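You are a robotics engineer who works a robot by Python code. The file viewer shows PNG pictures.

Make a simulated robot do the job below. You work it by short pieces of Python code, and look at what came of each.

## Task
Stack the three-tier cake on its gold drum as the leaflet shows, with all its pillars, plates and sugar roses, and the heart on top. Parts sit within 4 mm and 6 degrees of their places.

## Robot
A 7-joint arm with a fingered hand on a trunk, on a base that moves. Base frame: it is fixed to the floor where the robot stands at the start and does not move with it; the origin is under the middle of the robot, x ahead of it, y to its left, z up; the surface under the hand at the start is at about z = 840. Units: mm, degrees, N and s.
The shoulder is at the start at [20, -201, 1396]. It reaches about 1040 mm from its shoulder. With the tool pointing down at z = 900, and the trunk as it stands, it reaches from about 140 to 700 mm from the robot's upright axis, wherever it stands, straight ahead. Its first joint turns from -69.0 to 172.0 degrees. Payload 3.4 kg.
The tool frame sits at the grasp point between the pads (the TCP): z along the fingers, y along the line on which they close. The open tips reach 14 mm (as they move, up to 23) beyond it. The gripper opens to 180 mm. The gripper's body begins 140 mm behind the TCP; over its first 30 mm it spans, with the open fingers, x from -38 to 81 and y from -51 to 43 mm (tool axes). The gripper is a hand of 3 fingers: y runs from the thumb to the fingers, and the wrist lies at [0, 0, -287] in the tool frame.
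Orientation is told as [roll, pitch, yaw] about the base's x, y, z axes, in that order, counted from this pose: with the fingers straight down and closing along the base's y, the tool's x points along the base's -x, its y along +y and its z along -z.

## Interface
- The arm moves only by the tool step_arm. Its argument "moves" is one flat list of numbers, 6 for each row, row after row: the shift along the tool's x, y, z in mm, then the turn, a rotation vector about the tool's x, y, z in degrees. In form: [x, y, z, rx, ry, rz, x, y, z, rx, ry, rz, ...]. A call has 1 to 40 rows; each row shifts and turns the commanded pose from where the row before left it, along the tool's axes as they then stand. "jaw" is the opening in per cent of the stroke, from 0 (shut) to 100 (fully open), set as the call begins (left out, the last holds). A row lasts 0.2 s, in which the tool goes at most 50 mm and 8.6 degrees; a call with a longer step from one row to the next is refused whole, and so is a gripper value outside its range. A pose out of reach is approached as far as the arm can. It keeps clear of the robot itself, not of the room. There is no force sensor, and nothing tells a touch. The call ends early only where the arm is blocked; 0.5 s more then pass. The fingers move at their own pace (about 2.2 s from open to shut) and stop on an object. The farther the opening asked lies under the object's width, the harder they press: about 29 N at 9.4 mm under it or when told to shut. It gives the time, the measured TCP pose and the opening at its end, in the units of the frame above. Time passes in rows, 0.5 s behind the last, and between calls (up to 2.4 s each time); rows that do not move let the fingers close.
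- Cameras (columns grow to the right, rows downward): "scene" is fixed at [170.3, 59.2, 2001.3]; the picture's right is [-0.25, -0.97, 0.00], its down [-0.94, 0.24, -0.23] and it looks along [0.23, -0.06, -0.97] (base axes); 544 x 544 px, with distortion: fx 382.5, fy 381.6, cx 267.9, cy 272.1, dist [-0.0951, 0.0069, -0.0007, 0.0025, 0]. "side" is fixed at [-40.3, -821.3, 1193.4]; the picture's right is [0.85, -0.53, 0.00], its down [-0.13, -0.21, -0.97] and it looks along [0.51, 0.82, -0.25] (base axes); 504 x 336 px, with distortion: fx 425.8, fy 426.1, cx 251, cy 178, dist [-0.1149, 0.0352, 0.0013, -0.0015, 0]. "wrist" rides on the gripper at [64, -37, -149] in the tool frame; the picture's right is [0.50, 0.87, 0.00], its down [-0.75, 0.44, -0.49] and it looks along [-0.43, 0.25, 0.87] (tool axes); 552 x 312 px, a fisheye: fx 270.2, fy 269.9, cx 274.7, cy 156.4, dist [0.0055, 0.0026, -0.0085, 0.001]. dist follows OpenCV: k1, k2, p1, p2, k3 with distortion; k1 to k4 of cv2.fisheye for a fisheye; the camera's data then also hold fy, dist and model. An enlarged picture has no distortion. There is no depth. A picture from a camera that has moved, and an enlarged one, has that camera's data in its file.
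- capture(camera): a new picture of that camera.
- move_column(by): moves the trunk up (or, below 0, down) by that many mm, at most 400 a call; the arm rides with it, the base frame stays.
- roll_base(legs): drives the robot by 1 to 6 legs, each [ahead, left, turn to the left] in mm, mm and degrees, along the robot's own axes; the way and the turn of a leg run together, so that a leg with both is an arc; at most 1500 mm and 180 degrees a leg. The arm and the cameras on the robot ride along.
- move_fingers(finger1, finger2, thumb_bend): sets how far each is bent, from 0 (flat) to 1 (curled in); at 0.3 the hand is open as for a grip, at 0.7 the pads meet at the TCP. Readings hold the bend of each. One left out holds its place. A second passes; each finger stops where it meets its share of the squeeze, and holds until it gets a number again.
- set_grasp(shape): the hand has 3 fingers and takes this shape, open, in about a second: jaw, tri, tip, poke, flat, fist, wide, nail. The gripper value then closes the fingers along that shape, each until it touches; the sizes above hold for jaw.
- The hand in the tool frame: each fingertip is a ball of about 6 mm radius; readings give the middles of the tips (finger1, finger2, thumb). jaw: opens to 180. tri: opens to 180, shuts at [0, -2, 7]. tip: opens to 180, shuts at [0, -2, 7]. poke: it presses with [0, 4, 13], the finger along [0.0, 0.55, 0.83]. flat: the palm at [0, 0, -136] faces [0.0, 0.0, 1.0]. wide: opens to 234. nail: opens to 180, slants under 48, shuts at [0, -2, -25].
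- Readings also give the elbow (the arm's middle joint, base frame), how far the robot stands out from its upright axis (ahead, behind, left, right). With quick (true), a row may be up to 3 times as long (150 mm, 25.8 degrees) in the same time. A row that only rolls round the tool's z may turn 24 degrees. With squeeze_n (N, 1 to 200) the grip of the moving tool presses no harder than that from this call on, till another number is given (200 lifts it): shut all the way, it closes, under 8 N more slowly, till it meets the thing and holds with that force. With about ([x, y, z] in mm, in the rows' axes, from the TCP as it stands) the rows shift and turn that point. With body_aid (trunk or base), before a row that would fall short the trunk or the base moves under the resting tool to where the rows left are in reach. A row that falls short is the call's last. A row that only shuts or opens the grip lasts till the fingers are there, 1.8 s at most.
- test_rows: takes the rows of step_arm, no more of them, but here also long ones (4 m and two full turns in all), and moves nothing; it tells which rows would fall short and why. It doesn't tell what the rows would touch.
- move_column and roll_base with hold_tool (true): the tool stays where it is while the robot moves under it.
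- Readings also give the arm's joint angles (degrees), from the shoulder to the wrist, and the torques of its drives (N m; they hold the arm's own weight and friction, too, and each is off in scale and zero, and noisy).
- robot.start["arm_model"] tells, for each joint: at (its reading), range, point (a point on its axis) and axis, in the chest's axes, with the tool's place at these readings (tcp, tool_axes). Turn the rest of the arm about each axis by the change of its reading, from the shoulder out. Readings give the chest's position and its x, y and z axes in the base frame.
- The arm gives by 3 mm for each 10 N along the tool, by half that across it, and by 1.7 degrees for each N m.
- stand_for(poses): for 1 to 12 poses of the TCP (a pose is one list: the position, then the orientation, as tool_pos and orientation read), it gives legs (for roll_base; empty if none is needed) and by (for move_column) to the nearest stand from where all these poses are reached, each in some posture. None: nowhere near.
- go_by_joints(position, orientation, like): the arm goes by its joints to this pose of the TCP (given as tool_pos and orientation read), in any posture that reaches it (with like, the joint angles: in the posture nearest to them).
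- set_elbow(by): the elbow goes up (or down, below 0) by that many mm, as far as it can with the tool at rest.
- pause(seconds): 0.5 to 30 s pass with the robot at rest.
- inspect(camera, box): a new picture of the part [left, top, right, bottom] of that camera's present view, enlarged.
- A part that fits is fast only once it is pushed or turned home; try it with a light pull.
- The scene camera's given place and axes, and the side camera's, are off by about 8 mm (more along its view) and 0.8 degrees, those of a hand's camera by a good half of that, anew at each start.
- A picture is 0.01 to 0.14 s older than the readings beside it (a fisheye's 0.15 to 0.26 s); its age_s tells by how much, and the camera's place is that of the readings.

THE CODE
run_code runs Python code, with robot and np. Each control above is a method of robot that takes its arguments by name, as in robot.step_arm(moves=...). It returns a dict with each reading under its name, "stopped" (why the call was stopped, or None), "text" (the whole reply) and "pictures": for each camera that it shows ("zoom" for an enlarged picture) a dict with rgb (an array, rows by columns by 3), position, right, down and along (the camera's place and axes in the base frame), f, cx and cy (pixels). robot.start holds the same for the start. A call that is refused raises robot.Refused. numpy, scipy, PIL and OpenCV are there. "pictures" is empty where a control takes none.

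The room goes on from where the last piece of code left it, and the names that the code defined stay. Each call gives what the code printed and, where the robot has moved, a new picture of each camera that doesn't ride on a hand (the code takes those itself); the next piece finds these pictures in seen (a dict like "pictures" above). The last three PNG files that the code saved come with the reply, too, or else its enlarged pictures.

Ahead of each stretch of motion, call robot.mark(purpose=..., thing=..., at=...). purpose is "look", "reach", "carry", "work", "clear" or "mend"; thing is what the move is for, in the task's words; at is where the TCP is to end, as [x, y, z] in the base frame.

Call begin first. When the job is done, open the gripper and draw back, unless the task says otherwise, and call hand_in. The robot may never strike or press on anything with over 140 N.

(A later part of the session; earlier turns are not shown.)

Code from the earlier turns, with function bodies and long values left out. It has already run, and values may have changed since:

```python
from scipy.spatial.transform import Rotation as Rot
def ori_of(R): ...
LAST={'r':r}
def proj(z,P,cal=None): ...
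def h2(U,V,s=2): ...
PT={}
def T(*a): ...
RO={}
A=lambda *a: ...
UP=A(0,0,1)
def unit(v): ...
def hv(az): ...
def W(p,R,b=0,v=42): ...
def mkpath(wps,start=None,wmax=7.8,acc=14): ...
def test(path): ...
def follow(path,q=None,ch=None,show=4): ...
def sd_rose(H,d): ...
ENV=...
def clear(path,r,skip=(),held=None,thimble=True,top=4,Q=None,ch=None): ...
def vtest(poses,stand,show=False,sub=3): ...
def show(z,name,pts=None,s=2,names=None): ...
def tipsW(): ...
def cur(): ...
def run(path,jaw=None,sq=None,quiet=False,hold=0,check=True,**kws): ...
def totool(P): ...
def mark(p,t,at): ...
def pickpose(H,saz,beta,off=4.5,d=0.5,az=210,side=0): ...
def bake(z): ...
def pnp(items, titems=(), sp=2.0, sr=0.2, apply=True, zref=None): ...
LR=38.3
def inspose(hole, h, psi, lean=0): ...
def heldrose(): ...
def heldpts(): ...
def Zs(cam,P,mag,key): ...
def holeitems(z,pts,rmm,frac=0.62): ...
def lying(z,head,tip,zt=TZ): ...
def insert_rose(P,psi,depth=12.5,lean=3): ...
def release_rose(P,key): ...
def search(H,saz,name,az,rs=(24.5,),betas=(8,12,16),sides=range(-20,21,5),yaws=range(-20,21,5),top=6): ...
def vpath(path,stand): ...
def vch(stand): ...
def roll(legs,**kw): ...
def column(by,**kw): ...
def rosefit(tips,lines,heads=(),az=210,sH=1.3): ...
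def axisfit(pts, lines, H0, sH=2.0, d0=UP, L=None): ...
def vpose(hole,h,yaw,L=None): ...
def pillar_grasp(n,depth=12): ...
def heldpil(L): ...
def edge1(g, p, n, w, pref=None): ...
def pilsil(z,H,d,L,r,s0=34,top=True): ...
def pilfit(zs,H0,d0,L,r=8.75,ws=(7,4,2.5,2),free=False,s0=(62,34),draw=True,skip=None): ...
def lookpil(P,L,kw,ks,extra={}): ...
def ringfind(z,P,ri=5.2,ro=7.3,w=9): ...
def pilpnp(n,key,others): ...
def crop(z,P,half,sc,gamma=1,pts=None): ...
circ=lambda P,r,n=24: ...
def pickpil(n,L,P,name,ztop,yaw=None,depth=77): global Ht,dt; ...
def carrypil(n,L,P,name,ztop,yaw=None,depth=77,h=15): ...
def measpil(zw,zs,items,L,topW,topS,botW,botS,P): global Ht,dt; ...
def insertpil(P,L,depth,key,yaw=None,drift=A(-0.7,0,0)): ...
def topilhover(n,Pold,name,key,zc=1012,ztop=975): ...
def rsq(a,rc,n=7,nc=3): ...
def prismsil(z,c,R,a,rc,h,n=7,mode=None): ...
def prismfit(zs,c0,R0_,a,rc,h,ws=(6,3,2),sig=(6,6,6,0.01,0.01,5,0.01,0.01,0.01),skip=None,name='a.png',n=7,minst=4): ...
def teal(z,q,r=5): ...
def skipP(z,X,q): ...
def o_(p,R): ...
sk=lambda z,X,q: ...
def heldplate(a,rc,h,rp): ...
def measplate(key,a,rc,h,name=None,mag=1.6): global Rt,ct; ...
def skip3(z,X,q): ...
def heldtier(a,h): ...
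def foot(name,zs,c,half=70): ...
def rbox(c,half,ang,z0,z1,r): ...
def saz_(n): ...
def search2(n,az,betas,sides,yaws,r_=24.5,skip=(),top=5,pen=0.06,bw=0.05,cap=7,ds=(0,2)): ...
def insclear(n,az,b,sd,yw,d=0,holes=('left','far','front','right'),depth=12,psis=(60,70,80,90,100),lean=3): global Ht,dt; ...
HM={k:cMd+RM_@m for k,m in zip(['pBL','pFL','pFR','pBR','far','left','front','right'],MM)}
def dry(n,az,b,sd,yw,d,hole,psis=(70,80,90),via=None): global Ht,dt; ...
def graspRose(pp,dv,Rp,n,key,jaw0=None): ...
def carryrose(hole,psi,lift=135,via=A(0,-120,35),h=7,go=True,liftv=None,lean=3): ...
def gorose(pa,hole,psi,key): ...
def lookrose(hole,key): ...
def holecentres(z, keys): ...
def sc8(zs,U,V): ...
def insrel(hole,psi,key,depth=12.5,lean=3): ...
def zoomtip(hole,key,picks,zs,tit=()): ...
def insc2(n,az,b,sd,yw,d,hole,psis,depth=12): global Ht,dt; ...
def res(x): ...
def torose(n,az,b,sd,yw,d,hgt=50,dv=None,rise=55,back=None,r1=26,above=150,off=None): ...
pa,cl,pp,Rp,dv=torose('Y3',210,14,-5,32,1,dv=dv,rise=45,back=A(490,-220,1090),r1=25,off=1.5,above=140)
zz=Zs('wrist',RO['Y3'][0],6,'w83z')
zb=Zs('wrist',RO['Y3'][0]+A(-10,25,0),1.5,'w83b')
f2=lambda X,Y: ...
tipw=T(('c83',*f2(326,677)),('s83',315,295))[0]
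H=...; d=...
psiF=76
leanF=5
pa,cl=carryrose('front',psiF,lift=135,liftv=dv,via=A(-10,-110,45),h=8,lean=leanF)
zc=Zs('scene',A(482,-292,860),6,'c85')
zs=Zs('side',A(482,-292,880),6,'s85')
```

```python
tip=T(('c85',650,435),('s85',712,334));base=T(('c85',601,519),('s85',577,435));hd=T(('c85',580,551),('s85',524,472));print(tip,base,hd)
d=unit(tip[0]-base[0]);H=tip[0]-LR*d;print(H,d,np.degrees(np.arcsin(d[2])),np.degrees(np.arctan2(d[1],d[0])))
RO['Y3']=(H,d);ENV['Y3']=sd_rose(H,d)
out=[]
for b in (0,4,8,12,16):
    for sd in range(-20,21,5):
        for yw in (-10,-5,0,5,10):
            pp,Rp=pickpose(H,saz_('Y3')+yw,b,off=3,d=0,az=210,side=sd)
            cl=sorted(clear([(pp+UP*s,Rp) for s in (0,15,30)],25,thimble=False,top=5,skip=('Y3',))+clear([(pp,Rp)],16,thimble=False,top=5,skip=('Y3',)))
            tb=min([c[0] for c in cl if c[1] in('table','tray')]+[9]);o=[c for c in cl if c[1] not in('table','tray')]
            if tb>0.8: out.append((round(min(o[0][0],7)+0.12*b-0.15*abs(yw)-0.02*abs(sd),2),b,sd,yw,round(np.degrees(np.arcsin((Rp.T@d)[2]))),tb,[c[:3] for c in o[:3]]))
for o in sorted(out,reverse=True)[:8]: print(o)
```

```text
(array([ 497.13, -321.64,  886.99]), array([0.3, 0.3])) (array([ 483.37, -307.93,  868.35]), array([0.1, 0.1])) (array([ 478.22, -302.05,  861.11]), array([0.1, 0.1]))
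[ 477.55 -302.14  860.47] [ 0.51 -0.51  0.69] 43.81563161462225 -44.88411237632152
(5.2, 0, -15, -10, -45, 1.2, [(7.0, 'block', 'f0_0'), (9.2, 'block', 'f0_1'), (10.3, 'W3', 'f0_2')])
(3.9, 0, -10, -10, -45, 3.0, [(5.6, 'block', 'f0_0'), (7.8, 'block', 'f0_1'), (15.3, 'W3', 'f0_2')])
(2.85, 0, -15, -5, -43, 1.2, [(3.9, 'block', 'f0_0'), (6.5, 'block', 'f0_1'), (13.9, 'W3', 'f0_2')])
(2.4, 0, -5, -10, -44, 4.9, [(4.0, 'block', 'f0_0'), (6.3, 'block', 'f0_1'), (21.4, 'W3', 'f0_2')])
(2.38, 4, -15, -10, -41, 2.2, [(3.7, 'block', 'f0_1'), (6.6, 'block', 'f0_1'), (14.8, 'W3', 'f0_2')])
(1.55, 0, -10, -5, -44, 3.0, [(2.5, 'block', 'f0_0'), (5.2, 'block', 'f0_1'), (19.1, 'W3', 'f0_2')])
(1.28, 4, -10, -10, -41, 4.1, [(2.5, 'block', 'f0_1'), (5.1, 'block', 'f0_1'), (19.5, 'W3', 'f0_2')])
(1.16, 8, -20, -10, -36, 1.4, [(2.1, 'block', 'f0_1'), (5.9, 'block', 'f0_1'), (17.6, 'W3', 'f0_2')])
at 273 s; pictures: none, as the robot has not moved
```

```python
RO['Yb']=(A(386,-175,893.1),unit(hv(-112)+A(0,0,-0.04)))
for prm in [(19,0,0,1.5),(20,0,8,2),(20,0,12,2)]: insc2('Yb',210,*prm,'front',(58,66,72,76),depth=12)
pp,Rp=pickpose(RO['Yb'][0],saz_('Yb')+6,19,off=3,d=0,az=210);Ht=Rp.T@(RO['Yb'][0]-pp);dt=Rp.T@RO['Yb'][1]
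for st in [(-22.5,229,0,0),(-22.5,320,0,0),(-22.5,405,0,0)]:
    for psi in (58,66,72):
        p1,R1=inspose(HM['front'],7,psi,4);print(st,psi,vtest([(pp+UP*120,Rp),(p1+A(-20,-100,40),R1),(p1,R1),inspose(HM['front'],-12,psi,4)],st))
```

```text
Yb 210 19 0 0
    (58, [(7.9, 'mid'), (9.4, 'yR')], [(6.1, 'yR'), (8.0, 'mid')])
    (66, [(3.0, 'yR'), (7.9, 'mid')], [(-1.5, 'yR'), (8.0, 'mid')])
    (72, [(-1.3, 'yR'), (7.9, 'mid')], [(-6.4, 'yR'), (8.0, 'mid')])
    (76, [(-4.5, 'yR'), (7.9, 'mid')], [(-8.8, 'yR'), (8.0, 'mid')])
Yb 210 20 0 8
    (58, [(7.4, 'yR'), (9.0, 'mid')], [(4.4, 'yR'), (9.8, 'mid')])
    (66, [(1.9, 'yR'), (9.0, 'mid')], [(-2.0, 'yR'), (9.8, 'mid')])
    (72, [(-1.1, 'yR'), (9.0, 'mid')], [(-5.2, 'yR'), (9.6, 'mid')])
    (76, [(-3.2, 'yR'), (8.9, 'mid')], [(-5.9, 'yR'), (9.5, 'mid')])
Yb 210 20 0 12
    (58, [(7.2, 'yR'), (8.2, 'mid')], [(4.4, 'yR'), (8.3, 'mid')])
    (66, [(2.3, 'yR'), (8.2, 'mid')], [(-0.9, 'yR'), (8.2, 'mid')])
    (72, [(0.1, 'yR'), (8.1, 'mid')], [(-3.0, 'yR'), (8.1, 'mid')])
    (76, [(-1.4, 'yR'), (8.1, 'mid')], [(-3.0, 'yR'), (7.9, 'mid')])
(-22.5, 229, 0, 0) 58 ('would fall short: row 2, 3, 4 (row 2: joint 4, 5 at its end (1 is at the shoulder); short by 17.0 mm and 5.0 degrees; another posture of the arm reach', array([ 60.,  94., -78., 144.,  52., -17.,  76.]), array([77., 39., 68.,  0., 30.,  0., 96.]))
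(-22.5, 229, 0, 0) 66 ('would fall short: row 3, 4 (row 3: joint 4, 5 at its end (1 is at the shoulder); short by 24.0 mm and 0.0 degrees; another posture of the arm reaches ', array([ 76.,  90., -83., 144.,  93., -21.,  42.]), array([ 77.,  44.,  64.,   0.,  30.,   0., 130.]))
(-22.5, 229, 0, 0) 72 ('every row is in reach', array([ 81.,  87., -82., 144., 113., -27.,  23.]), array([ 77.,  47.,  65.,   0.,  23.,   0., 130.]))
(-22.5, 320, 0, 0) 58 ('every row is in reach', array([ 71., 103., -75., 144., 117., -21.,  20.]), array([ 81.,  34.,  69.,   0.,  22.,   2., 145.]))
(-22.5, 320, 0, 0) 66 ('every row is in reach', array([ 80.,  99., -80., 141., 133., -32.,   5.]), array([ 83.,  39.,  67.,   3.,  16.,   2., 145.]))
(-22.5, 320, 0, 0) 72 ('every row is in reach', array([ 80.,  96., -78., 136., 140., -39.,  -4.]), array([ 86.,  43.,  69.,   4.,  12.,   2., 145.]))
(-22.5, 405, 0, 0) 58 ('every row is in reach', array([ 85., 109., -85., 137., 139., -37.,  -2.]), array([ 82.,  33.,  62.,   5.,  14.,   8., 155.]))
(-22.5, 405, 0, 0) 66 ('every row is in reach', array([ 84., 104., -82., 129., 147., -46., -11.]), array([ 86.,  38.,  65.,   5.,  10.,   8., 155.]))
(-22.5, 405, 0, 0) 72 ('every row is in reach', array([ 81., 100., -79., 124., 150., -52., -17.]), array([ 89.,  42.,  68.,   5.,   8.,   8., 153.]))
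at 273 s; pictures: scene, side
```

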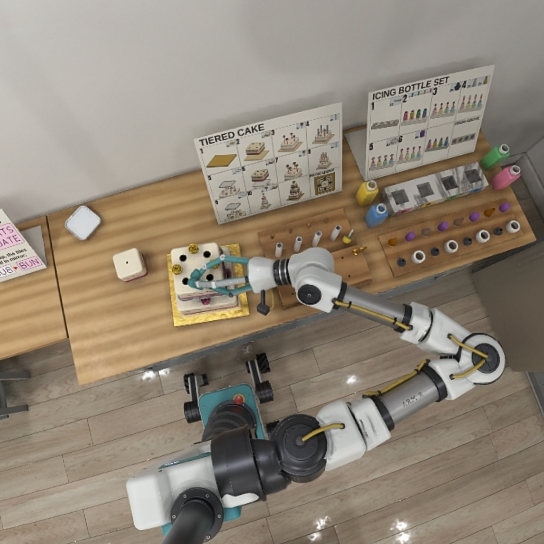

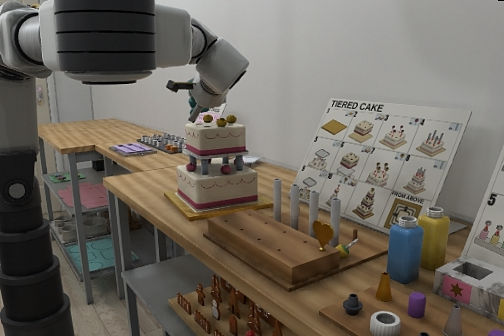

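```python
for prm in [(16,0,0,1),(19,0,0,1.5)]: insc2('Yb',210,*prm,'front',(100,106,112,118),depth=12)
st=(-22.5,229,0,0);st=tuple(LAST['r']['robot x, y, heading'])+(0,)
for psi in (106,112,118):
    p1,R1=inspose(HM['front'],7,psi,4);print(st,psi,vtest([(A(400,-100,1100),pickpose(RO['Yb'][0],-80,15)[1]),(p1+A(20,-100,40),R1),(p1,R1),inspose(HM['front'],-12,psi,4)],st))
```

```text
Yb 210 16 0 0
    (100, [(-7.4, 'yR'), (5.9, 'mid')], [(-3.7, 'yR'), (5.9, 'mid')])
    (106, [(-1.1, 'yR'), (5.9, 'mid')], [(2.6, 'yR'), (5.9, 'mid')])
    (112, [(5.6, 'yR'), (5.9, 'mid')], [(5.9, 'mid'), (9.4, 'yR')])
    (118, [(5.9, 'mid'), (12.5, 'yR')], [(5.9, 'mid'), (12.1, 'yB')])
Yb 210 19 0 0
    (100, [(-5.7, 'yR'), (7.9, 'mid')], [(-2.8, 'yR'), (8.0, 'mid')])
    (106, [(-0.1, 'yR'), (7.9, 'mid')], [(3.6, 'yR'), (8.0, 'mid')])
    (112, [(6.3, 'yR'), (7.9, 'mid')], [(8.0, 'mid'), (10.1, 'yR')])
    (118, [(7.9, 'mid'), (13.0, 'yR')], [(8.0, 'mid'), (13.2, 'yB')])
(-25.6, 230.8, 0.0, 0) 106 ('every row is in reach', array([ 78.,  67., -72., 114., 146., -67., -10.]), array([ 66.,  60.,  70.,   4.,  11.,   0., 146.]))
(-25.6, 230.8, 0.0, 0) 112 ('every row is in reach', array([ 79.,  63., -72., 109., 147., -73., -13.]), array([ 66.,  60.,  69.,   4.,  11.,   0., 146.]))
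(-25.6, 230.8, 0.0, 0) 118 ('every row is in reach', array([ 79.,  59., -72., 104., 148., -80., -15.]), array([ 65.,  60.,  69.,   4.,  10.,   0., 146.]))
at 273 s; pictures: scene, side
```

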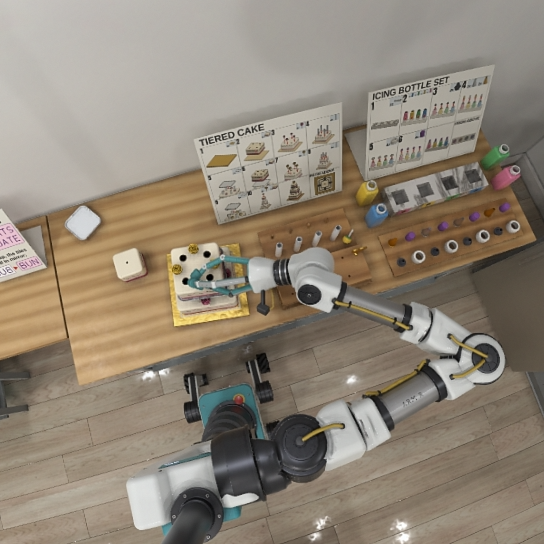

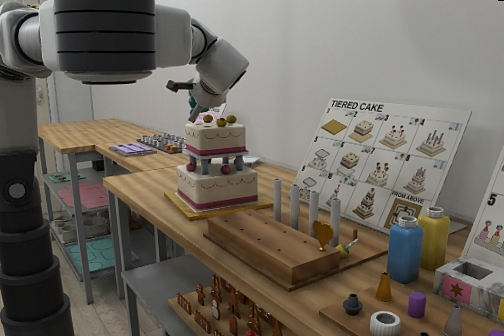

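```python
pa,cl,pp,Rp,dv=torose('Y3',210,0,-12,-9,0,dv=UP,rise=35,back=A(460,-170,1075),r1=25,off=3,above=140)
print(test(pa),ori_of(Rp))
if cl[0][0]>9:
    mark('mend','sugar rose',pp)
    r=run(pa,jaw=38/2.34)
    zw=Zs('wrist',RO['Y3'][0]+A(0,10,0),1.7,'w86')
    show(zw,'a.png',{'Y3':RO['Y3'][0],'t':RO['Y3'][0]+LR*RO['Y3'][1],**{k:PT[k] for k in ['hb3','hf3','hb2','hf2','W3','W2','blkBR','trayBR']}})
```

```text
18 [(19.4, 'Y3', 'f1_0', 14), (22.0, 'W3', 'f0_0', 13), (29.1, 'block', 'f0_0', 14), (30.1, 'heart', 'f0_0', 14), (41.2, 'yR', 'f1_0', 0)] marg [ 84.  59.  64.   5.  26.   4. 129.] end [ 81.  70. -83.  94.  83. -98. -43.]
  last [(2.3, 'tray', 'f1_0', 0), (5.5, 'block', 'f0_0', 0), (9.3, 'table', 'f1_0', 0), (16.7, 'W3', 'f0_2', 0), (30.1, 'heart', 'f0_0', 12)]
every row is in reach [-10.43   5.97 -24.43]
t 276.8 stopped None pos [479.9, -304.3, 916.4] ori [-10.3, 5.9, -24.6] open 37.8 q [  75.   70.  -75.   96.   82. -101.  -41.] elb [ 160. -319. 1211.]
  read-plan [-0.65 -0.63 -1.21] rot [ 0.09 -0.11 -0.18] tips [[22.0, 12.0, 6.4], [-22.0, 12.6, 8.0], [-0.1, -26.4, 6.6]]
at 277 s; pictures: scene, side, a.png
```

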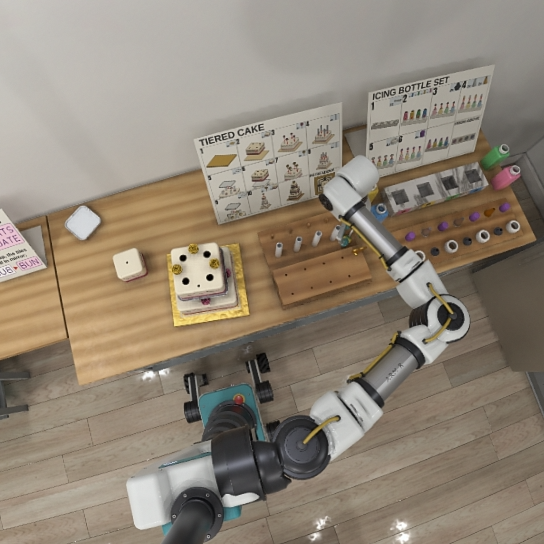

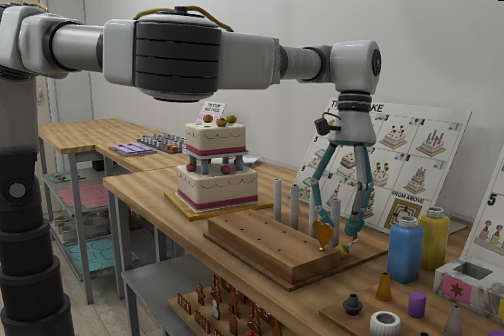

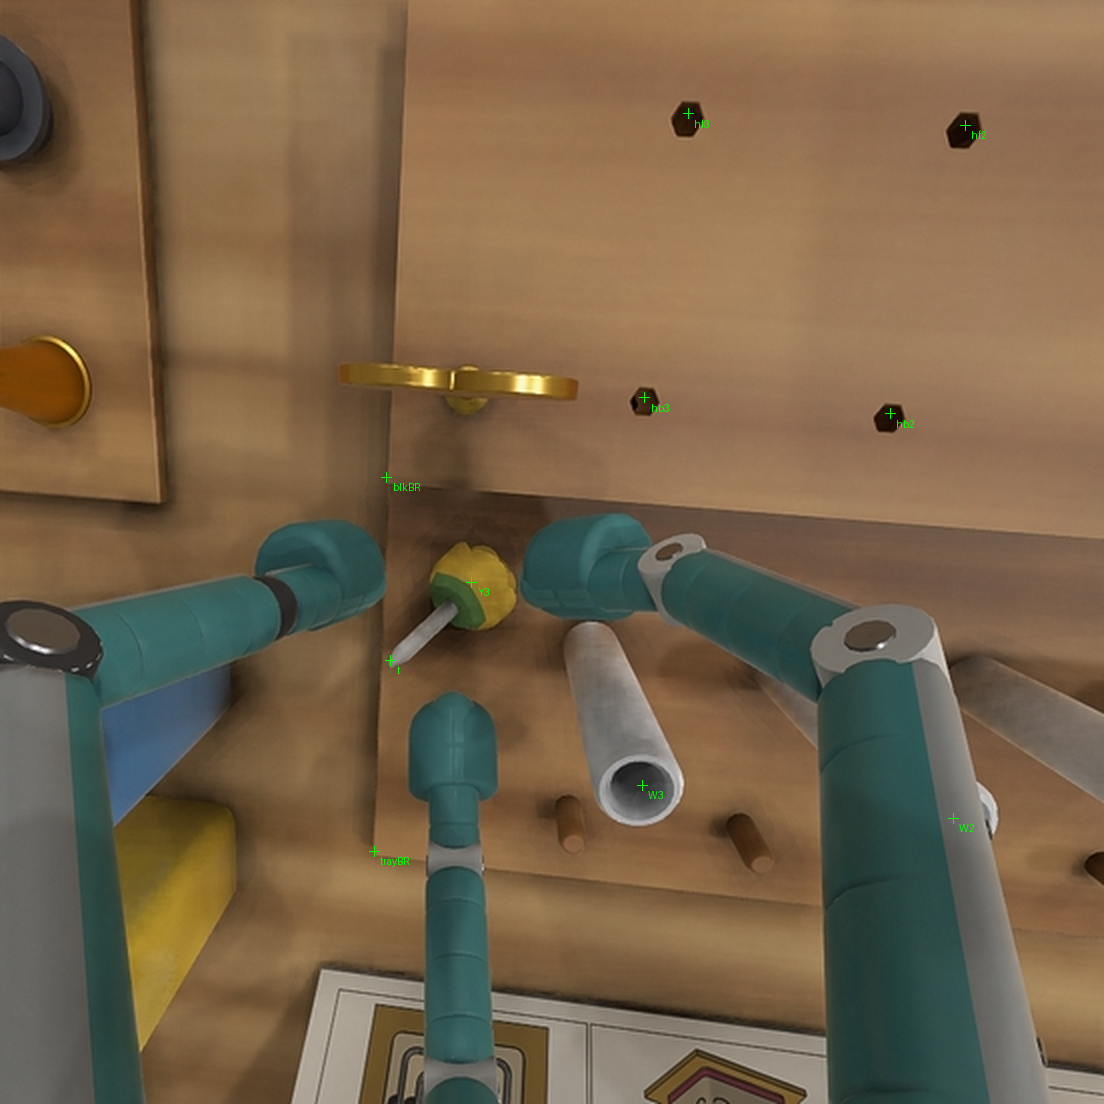

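```python
items=holeitems(zw,[PT[k] for k in ['hb2','hf3','hf2']],3.8)+[(zw,PT['hb3'],*h2(644.5,401.5))]
u,v,s=ringfind(zw,PT['W3']);items.append((zw,PT['W3'],u,v))
pnp(items)
Zs('wrist',A(422,-308,925),6,'wH4')
print(T(('w86',473,586),('s85',524,472)),T(('w86',392,662),('s85',712,334)))
pp,Rp=pickpose(RO['Y3'][0],saz_('Y3')-9,0,off=1.8,d=0,az=210,side=-12)
zw,zs=graspRose(pp,UP,Rp,'Y3','87')
```

```text
pnp fix [-0.91  0.14  0.02 -0.04 -0.01  0.04] res px [0.  0.  0.1 0.3 0.2] pose [ 479.09 -303.42  916.52]
(array([ 477.91, -301.86,  861.08]), array([0.4, 0.4])) (array([ 497.15, -321.39,  886.87]), array([0.5, 0.5]))
t 278.3 stopped None pos [482.0, -302.9, 867.0] ori [-10.3, 6.0, -24.2] open 37.8 q [ 70.  69. -76.  94.  79. -96. -42.] elb [ 165. -319. 1194.]
  read-plan [ 2.16 -0.2  -0.61] rot [ 0.13 -0.02  0.22] tips [[22.0, 12.0, 6.4], [-22.0, 12.6, 8.0], [-0.1, -26.4, 6.6]]
grip: t 279.6 open 24.3 tips [[16.5, 10.1, 7.2], [-13.3, 5.9, 6.8], [-0.5, -13.9, 5.7]] pos [481.9, -302.7, 866.8] None
at 280 s; pictures: scene, side, a.png, b.png
```

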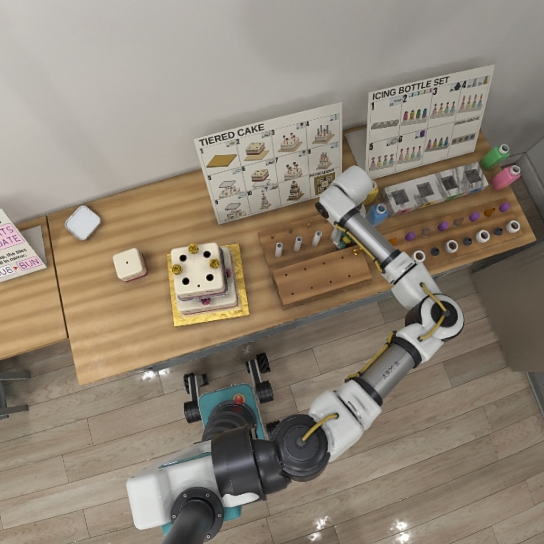

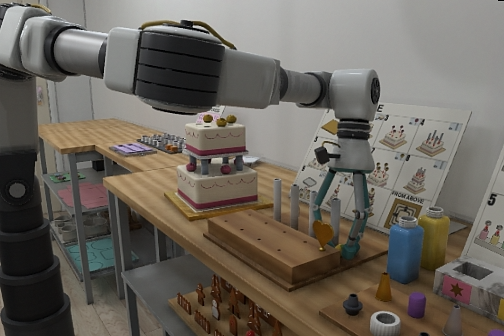

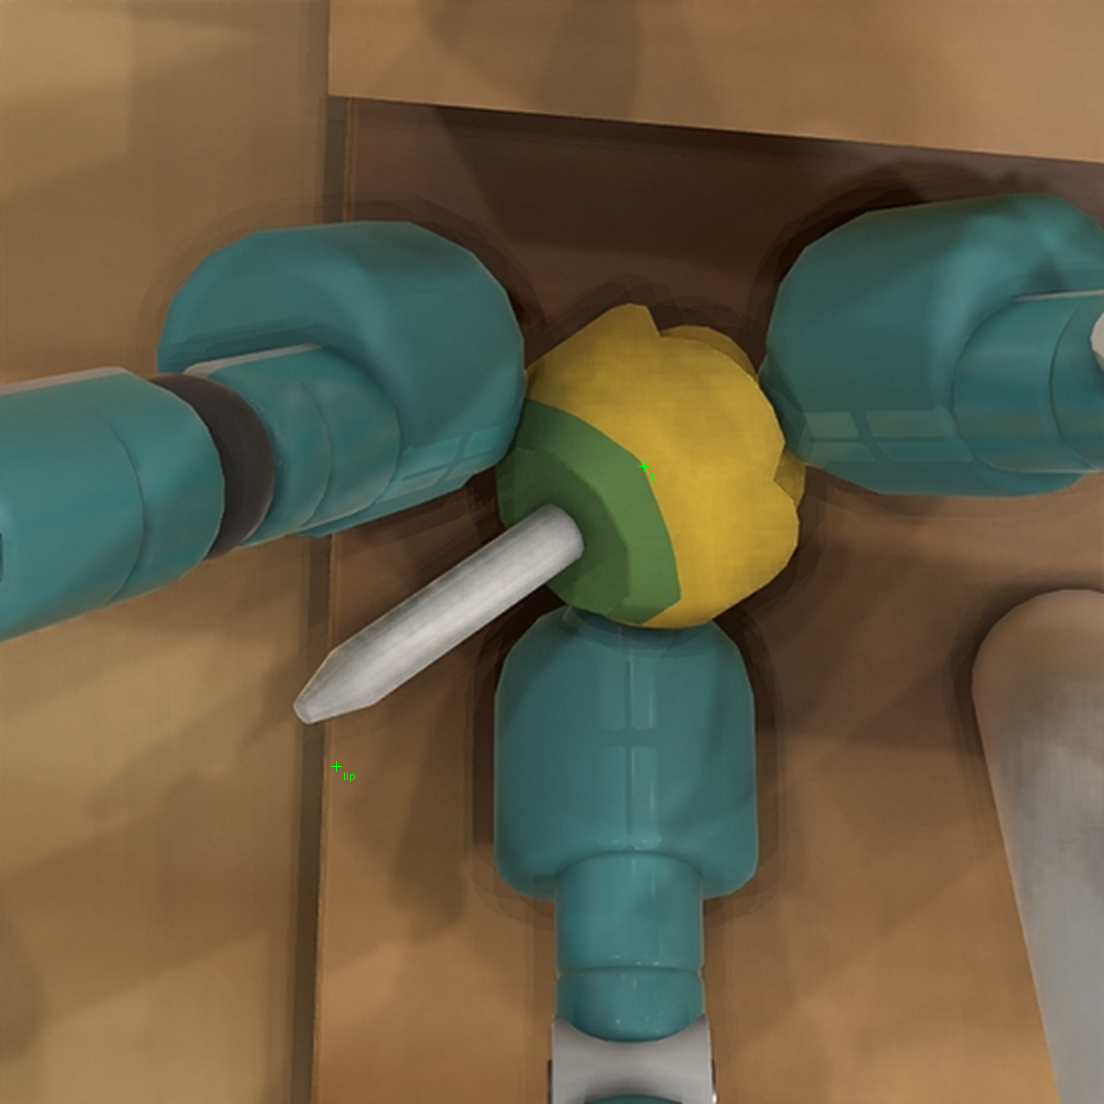

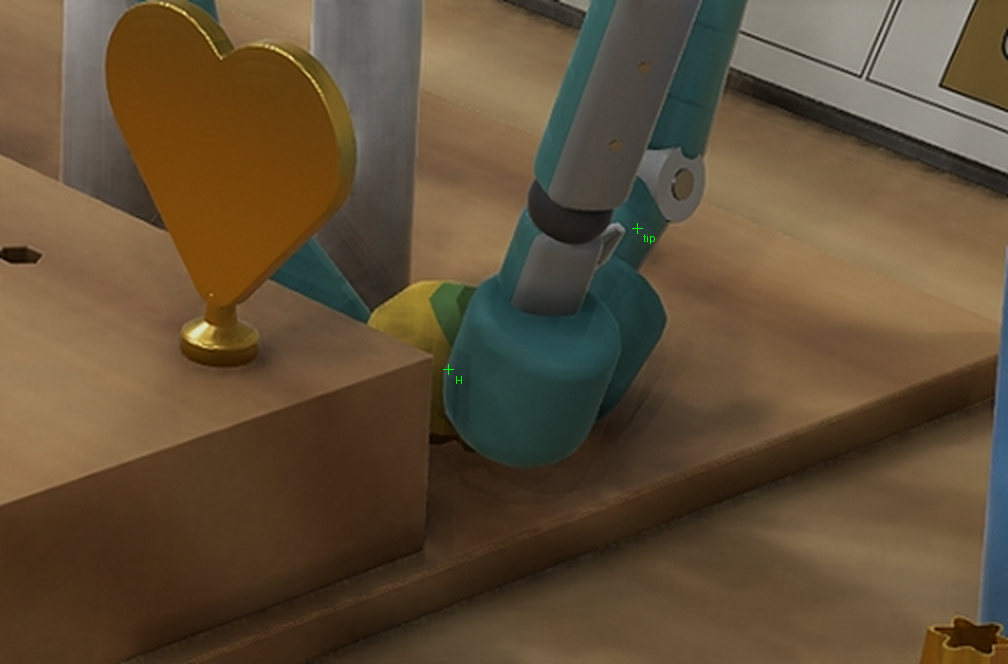

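```python
tp,tR=cur();H0=totool(RO['Y3'][0])
Ht,dt=axisfit([(zw,302,712,LR,1.0),(zs,619,227,LR,1.5),(zw,568,527,11.0,1.5),(zw,648,467,0,3)],[],H0,sH=1.5,d0=tR.T@RO['Y3'][1])
print('az',np.degrees(np.arctan2(dt[1],dt[0]))%360,'pitch',np.degrees(np.arcsin(dt[2])),heldpts())
ENV.pop('Y3')
def laypose(Hw,saz,elev):
    # hand pose with the stem at that azimuth and elevation, the hand's axis in the stem's upright plane
    ex=unit(UP-dt*dt[2]);Mt=np.array([dt,ex,np.cross(dt,ex)]).T
    dw=hv(saz)*np.cos(np.radians(elev))+UP*np.sin(np.radians(elev));ew=unit(-UP+dw*dw[2])
    R=np.array([dw,ew,np.cross(dw,ew)]).T@Mt.T;return Hw-R@Ht,R
out=[]
for x in (520,530,540,550):
    for y in (-295,-303,-311):
        for sa in (-30,-15,0,15,30):
            Hw=A(x,y,847.2+13+3.5);p2,R2=laypose(Hw,sa,8)
            pa=mkpath([W(tp+A(4,0,12),tR,8,10),W(p2+UP*6,R2,4,20),W(p2,R2,0,6)])
            c1=clear(pa[2:],(19,15,15),held=heldrose()[1:],thimble=False,top=4,skip=('tray','table'))
            p3,R3=pickpose(Hw-UP*3.5,sa,16,off=3,d=0,az=210)
            pb=mkpath([W(p3+UP*10,R3),W(p3,R3)],start=(p2,R2));c2=clear(pb,28,thimble=False,top=4,skip=('tray','table'))
            out.append((min(c1[0][0],c2[0][0]),x,y,sa,c1[0][:3],c2[0][:3],len(pa)))
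for o in sorted(out,reverse=True)[:8]: print(o)
```

```text
H [3.53 0.79 4.76] d [-53.46 -50.85 -67.5 ] end [-16.94 -18.68 -21.1 ] res [ 1.  -0.8  1.9 -0.5 -1.7  0.8  1.4 -0.5  1.1  0.1 -1.5]
az 223.57018145218973 pitch -42.45241863140666 {'H': array([ 476.53, -301.13,  862.87]), 'tip': array([ 491.85, -323.99,  889.5 ])}
(6.5, 520, -295, 15, (6.7, 'peg3', 'f1_1'), (6.5, 'block', 'f0_1'), 27)
(4.2, 530, -295, 30, (6.2, 'peg3', 'f1_1'), (4.2, 'W3', 'f1_2'), 30)
(4.2, 520, -303, 15, (7.1, 'peg3', 'f1_1'), (4.2, 'W3', 'f1_2'), 27)
(2.7, 540, -303, -15, (2.7, 'W3', 'f0_1'), (4.9, 'peg3', 'f1_0'), 20)
(2.2, 520, -311, 15, (6.8, 'peg3', 'f1_1'), (2.2, 'W3', 'f1_2'), 27)
(2.0, 530, -295, 15, (2.0, 'peg3', 'f1_1'), (5.1, 'peg3', 'f1_0'), 27)
(1.9, 540, -295, 30, (1.9, 'peg3', 'f1_1'), (3.5, 'peg3', 'f1_0'), 30)
(1.7, 540, -303, 30, (1.7, 'peg3', 'f1_1'), (5.6, 'peg3', 'f1_0'), 30)
at 280 s; pictures: none, as the robot has not moved
```

```python
Hw=A(386,-195,880.1+13+3.3);SA=-68
p2,R2=laypose(Hw,SA,7);print(ori_of(R2),'ball bottoms',[round((p2+R2@np.array(t))[2]-6,1) for t in LAST['r']['fingertips']])
def headcheck(key):
    tp,tR=cur();z=Zs('wrist',tp+tR@Ht,4,key);q=proj(z,tp+tR@Ht);u,v=int(q[0]),int(q[1]);g=z['rgb'].astype(int)
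    m=((g[...,0]-g[...,2])>70)&(g[...,1]>0.72*g[...,0]);yy,xx=np.mgrid[0:m.shape[0],0:m.shape[1]];m&=np.hypot(xx-q[0],yy-q[1])<110
    return z,m.sum(),np.array([xx[m].mean(),yy[m].mean()])-q if m.any() else None
z,n0,c0_=headcheck('w88a');print(n0,c0_)
mark('mend','sugar rose',p2)
run(mkpath([W(tp+A(2,-1,22),tR,0,10)]),check=False,quiet=True)
z,n1,c1_=headcheck('w88b');print(n1,c1_,LAST['r']['opening'],LAST['r']['fingertips'])
if LAST['r']['opening']>17 and np.linalg.norm(c1_-c0_)<10:
    tp,tR=cur();Rm=tR@Rot.from_rotvec(Rot.from_matrix(tR.T@R2).as_rotvec()*0.8).as_matrix()
    pa=mkpath([W(A(tp[0],tp[1],985),tR,30,36),W(A(p2[0]+10,p2[1],975),Rm,40,36),W(p2+UP*14,R2,5,25),W(p2,R2,0,6)])
    Q=np.array(follow(pa,show=0));cl=clear(pa[:-3],(19,15,15),held=[(Ht,13.2),(Ht+20*dt,2.6),(Ht+36*dt,2.6)],thimble=False,Q=Q[:-3],top=5);print(len(pa),cl,np.round(Q[-1]))
    if cl[0][0]>7:
        run(pa)
        zw=Zs('wrist',Hw,2,'w88');show(zw,'a.png',{**heldpts(),**{k:PT[k] for k in ['hb1','hf1','hb2','hf2','hb0','hf0']}})
        zs=Zs('side',Hw,6,'s88');show(zs,'b.png',{**heldpts(),**tipsW(),'under':A(Hw[0],Hw[1],880.1)})
```

```text
[ 26.14  24.85 -18.57] ball bottoms [np.float64(897.6), np.float64(883.7), np.float64(882.1)]
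10905 [17.17 -7.22]
10748 [ 4.87 -4.27] 21.4 [[13.6, 8.0, 6.0], [-10.6, 7.5, 5.6], [0.3, -15.5, 6.9]]
at 281 s; pictures: scene, side, 726_zoom.png, 728_zoom.png
```

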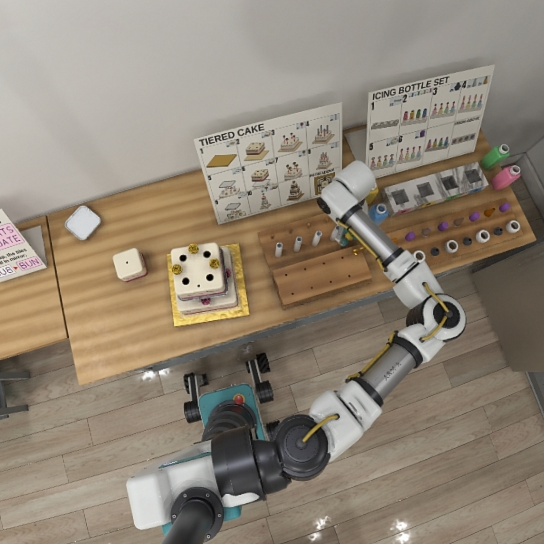

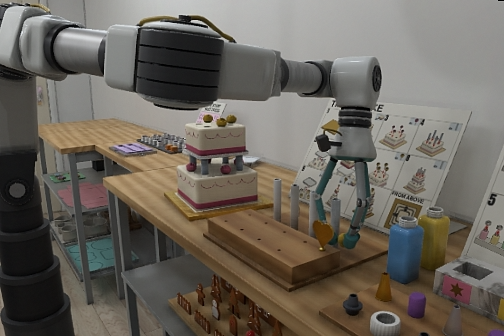

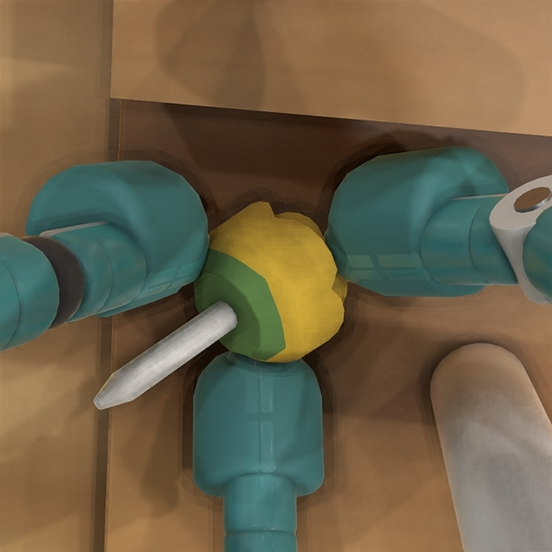

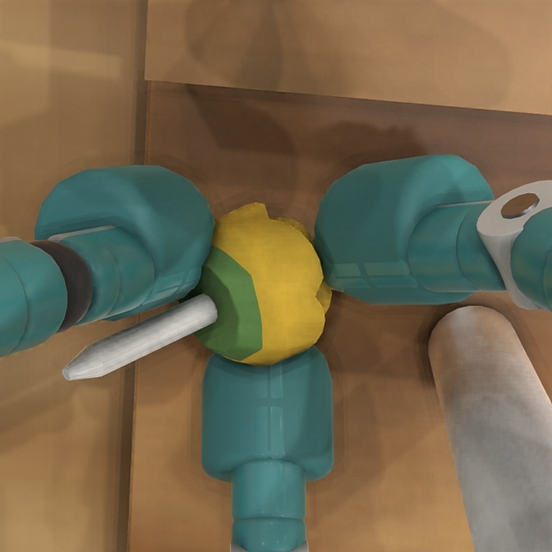

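```python
z,n2,c2_=headcheck('w88c');print(n2,c2_);show(z,'a.png',heldpts())
zs=Zs('side',heldpts()['H'],6,'s88c');show(zs,'b.png',heldpts())
r=robot.capture(camera='wrist');print(r.get('time_s'),r.get('fingertips'),r.get('opening'))
```

```text
10719 [ 4.82 -2.56]
None None None
at 281 s; pictures: a.png, b.png
```

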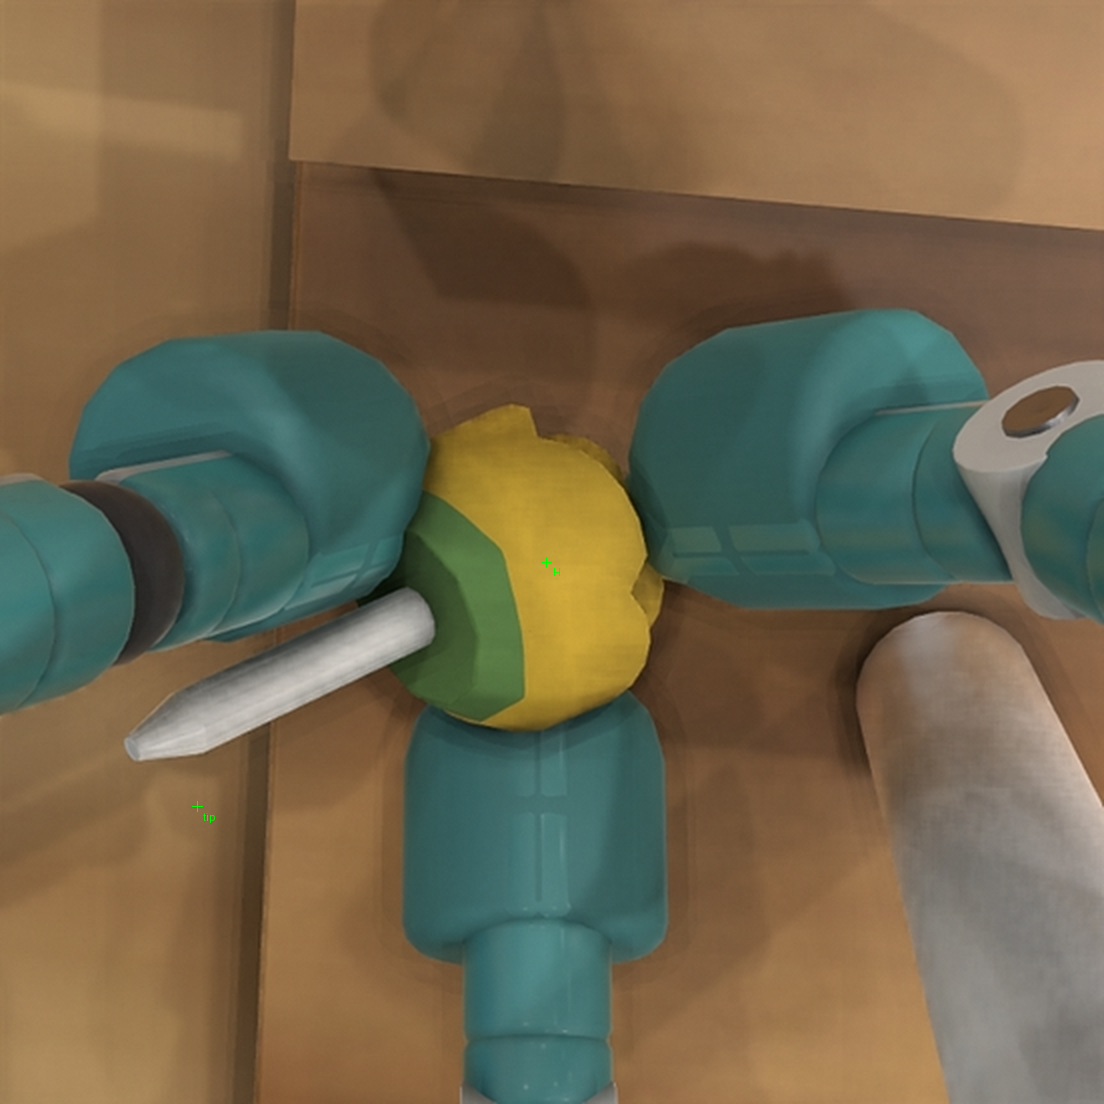

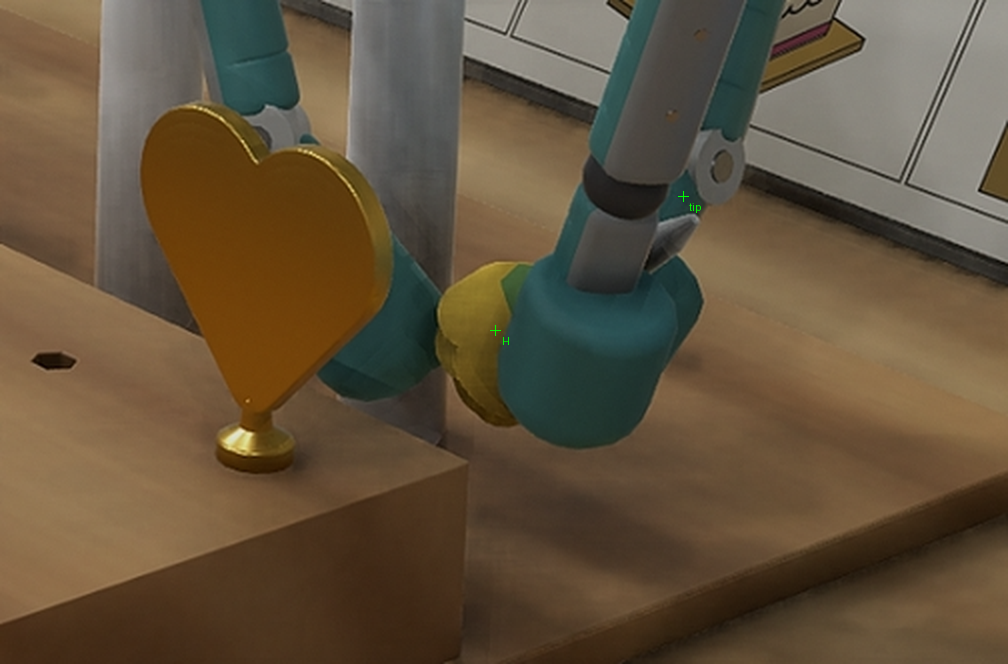

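```python
Ht,dt=axisfit([(z,132,748,LR,1.0),(zs,692,220,LR,1.5),(z,420,615,11.0,1.5),(z,525,570,0,3)],[],Ht,sH=2,d0=dt)
print('az',np.degrees(np.arctan2(dt[1],dt[0]))%360,'pitch',np.degrees(np.arcsin(dt[2])))
SA=-70;p2,R2=laypose(Hw,SA,7);bb=[(p2+R2@np.array(t))[2]-6 for t in LAST['r']['fingertips']];print(ori_of(R2),'ball bottoms',np.round(bb,1))
p2=p2+UP*max(0,883.5-min(bb))
tp,tR=cur();Rm=tR@Rot.from_rotvec(Rot.from_matrix(tR.T@R2).as_rotvec()*0.8).as_matrix()
pa=mkpath([W(A(tp[0],tp[1],980),tR,30,28),W(A(p2[0]+10,p2[1],970),Rm,40,28),W(p2+UP*14,R2,5,22),W(p2,R2,0,6)],acc=8)
Q=np.array(follow(pa,show=0));cl=clear(pa[:-3],(16,14,16),held=[(Ht,13.2),(Ht+20*dt,2.6),(Ht+36*dt,2.6)],thimble=False,Q=Q[:-3],top=5);print(len(pa),cl,np.round(Q[-1]))
if cl[0][0]>7:
    run(pa)
    zw=Zs('wrist',Hw,2,'w88');show(zw,'a.png',{**heldpts(),**{k:PT[k] for k in ['hb1','hf1','hb2','hf2','hb0','hf0']}})
    zs=Zs('side',Hw,6,'s88');show(zs,'b.png',{**heldpts(),**tipsW(),'under':A(Hw[0],Hw[1],880.1)})
```

```text
H [ 2.22 -0.61  4.57] d [-47.95 -63.28 -60.8 ] end [-16.14 -24.85 -18.71] res [ 0.  -0.1  0.3 -0.1  0.2  0.2 -0.1 -0.3 -0.7 -0.7 -0.1]
az 232.8498698933447 pitch -37.44495120797742
[ 25.1   17.82 -13.15] ball bottoms [896.1 888.9 881.8]
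16 [(17.6, 'block', 'f0_0', 0), (19.0, 'W3', 'f0_1', 0), (24.6, 'tray', 'held', 0), (31.4, 'heart', 'f0_1', 0), (31.7, 'table', 'held', 0)] [ 73.  84. -79. 100. 117. -85. -60.]
t 284.5 stopped None pos [388.9, -197.8, 902.1] ori [25.0, 17.9, -13.1] open 23.4 q [ 66.  84. -71. 102. 116. -86. -58.] elb [  76. -345. 1226.]
  read-plan [-0.16 -0.66  0.48] rot [-0.08  0.1   0.08] tips [[13.6, 5.6, 6.8], [-11.6, 5.3, 7.7], [-0.4, -16.0, 6.0]]
at 284 s; pictures: scene, side, a.png, b.png
```

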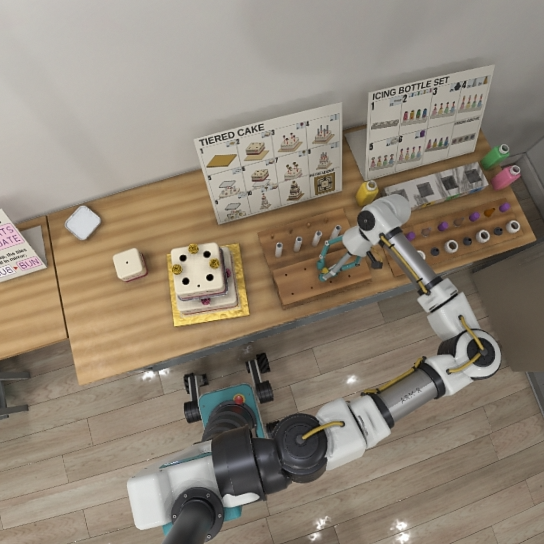

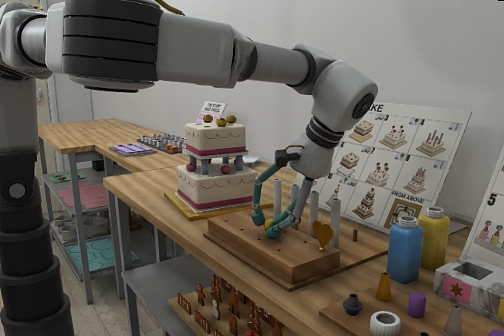

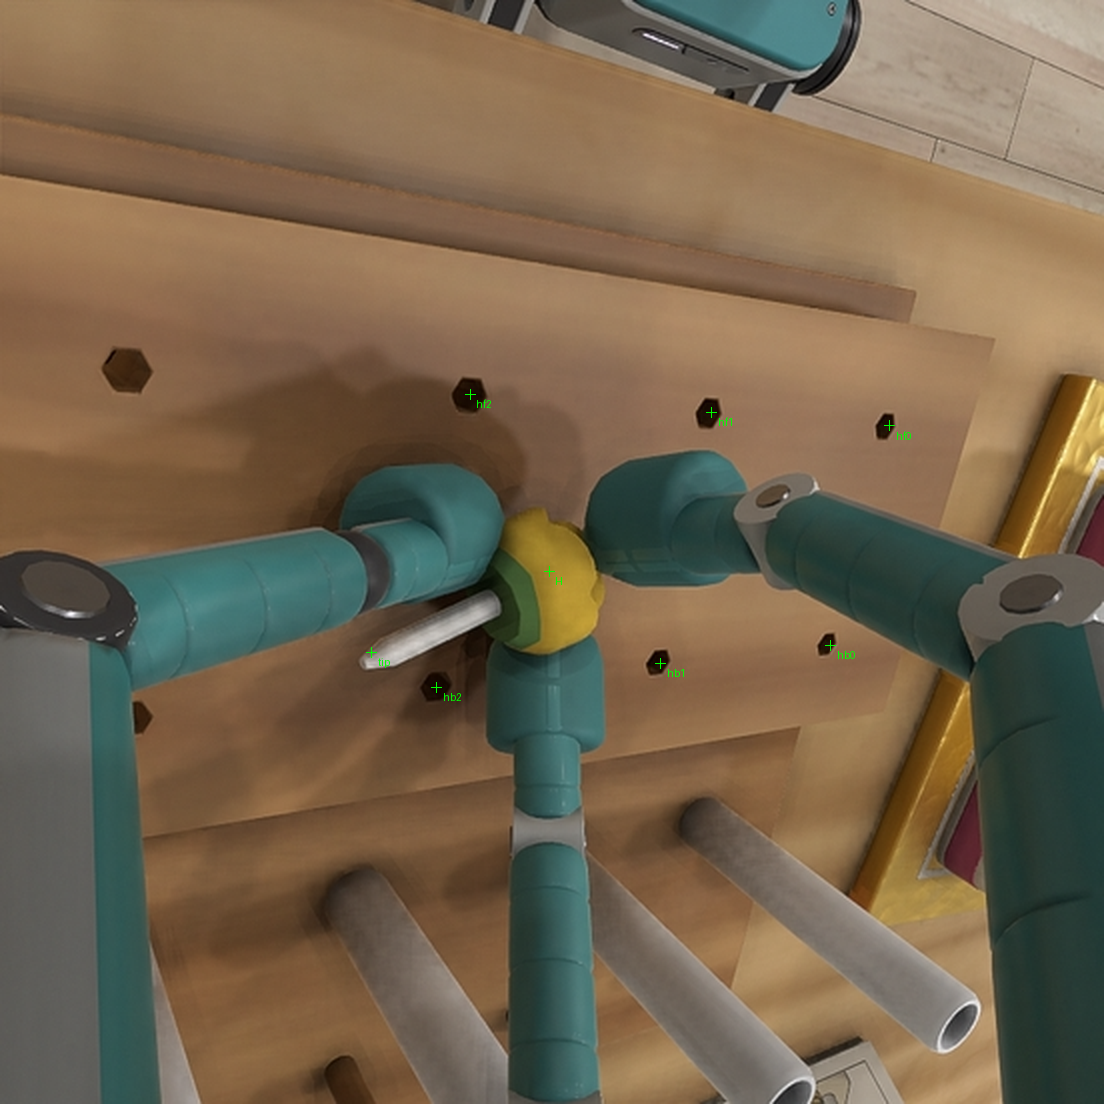

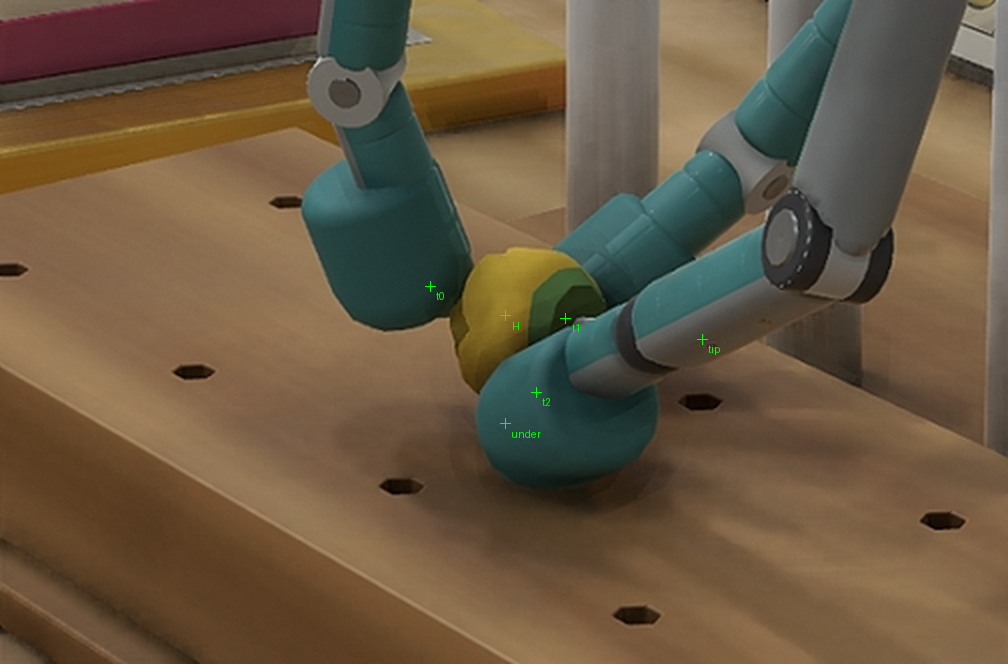

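```python
pnp(holeitems(zw,[PT[k] for k in ['hb1','hf1','hb2','hf2','hb0','hf0']],3.8))
hp=heldpts();print(hp,{k:round(v[2]-6,1) for k,v in tipsW().items()})
H=A(hp['H'][0],hp['H'][1],893.2);RO['Y3']=(H,hv(SA));ENV['Y3']=sd_rose(H,hv(SA))
tp,tR=cur();pp,Rp=pickpose(H,SA,16,off=3,d=0,az=210)
pa=mkpath([W(tp+UP*3+tR[:,2]*-3,tR,3,4),W(tp-tR[:,2]*20+UP*6,tR,10,14),W(pp+UP*32,Rp,0,20)])
print(len(pa),clear(pa[1:],25.5,thimble=False,top=4))
run([pa[0]]+pa,jaw=39/2.34)
zw=Zs('wrist',H,2.2,'w89');show(zw,'a.png',{'H':H,'t':H+LR*hv(SA),**{k:PT[k] for k in ['hb1','hf1','hb2','hf2','hb3','hf3']}})
zs=Zs('side',H,6,'s89');show(zs,'b.png',{'H':H,'t':H+LR*hv(SA)})
```

```text
pnp fix [-1.05 -0.58  2.2  -0.1  -0.05 -0.34] res px [0.3 0.8 0.8 2.9 0.3 0.2] pose [ 388.37 -197.35  904.36]
{'H': array([ 385.32, -195.2 ,  900.85]), 'tip': array([ 398.13, -230.98,  905.6 ])} {'t0': np.float64(898.9), 't1': np.float64(890.3), 't2': np.float64(886.6)}
18 [(2.9, 'Y3', 'f2_0', 0), (5.4, 'block', 'f2_0', 0), (22.2, 'W2', 'f1_1', 0), (29.3, 'heart', 'f2_2', 0)]
t 289.6 stopped None pos [388.1, -195.3, 931.8] ori [-8.1, -13.8, -38.8] open 40.1 q [ 64.  84. -71. 139.  68. -96.   4.] elb [  72. -349. 1224.]
  read-plan [ 2.48  0.72 -1.24] rot [ 0.05 -0.03  0.22] tips [[21.9, 13.1, 7.2], [-21.7, 13.0, 7.3], [-0.2, -26.0, 6.7]]
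at 290 s; pictures: scene, side, a.png, b.png
```

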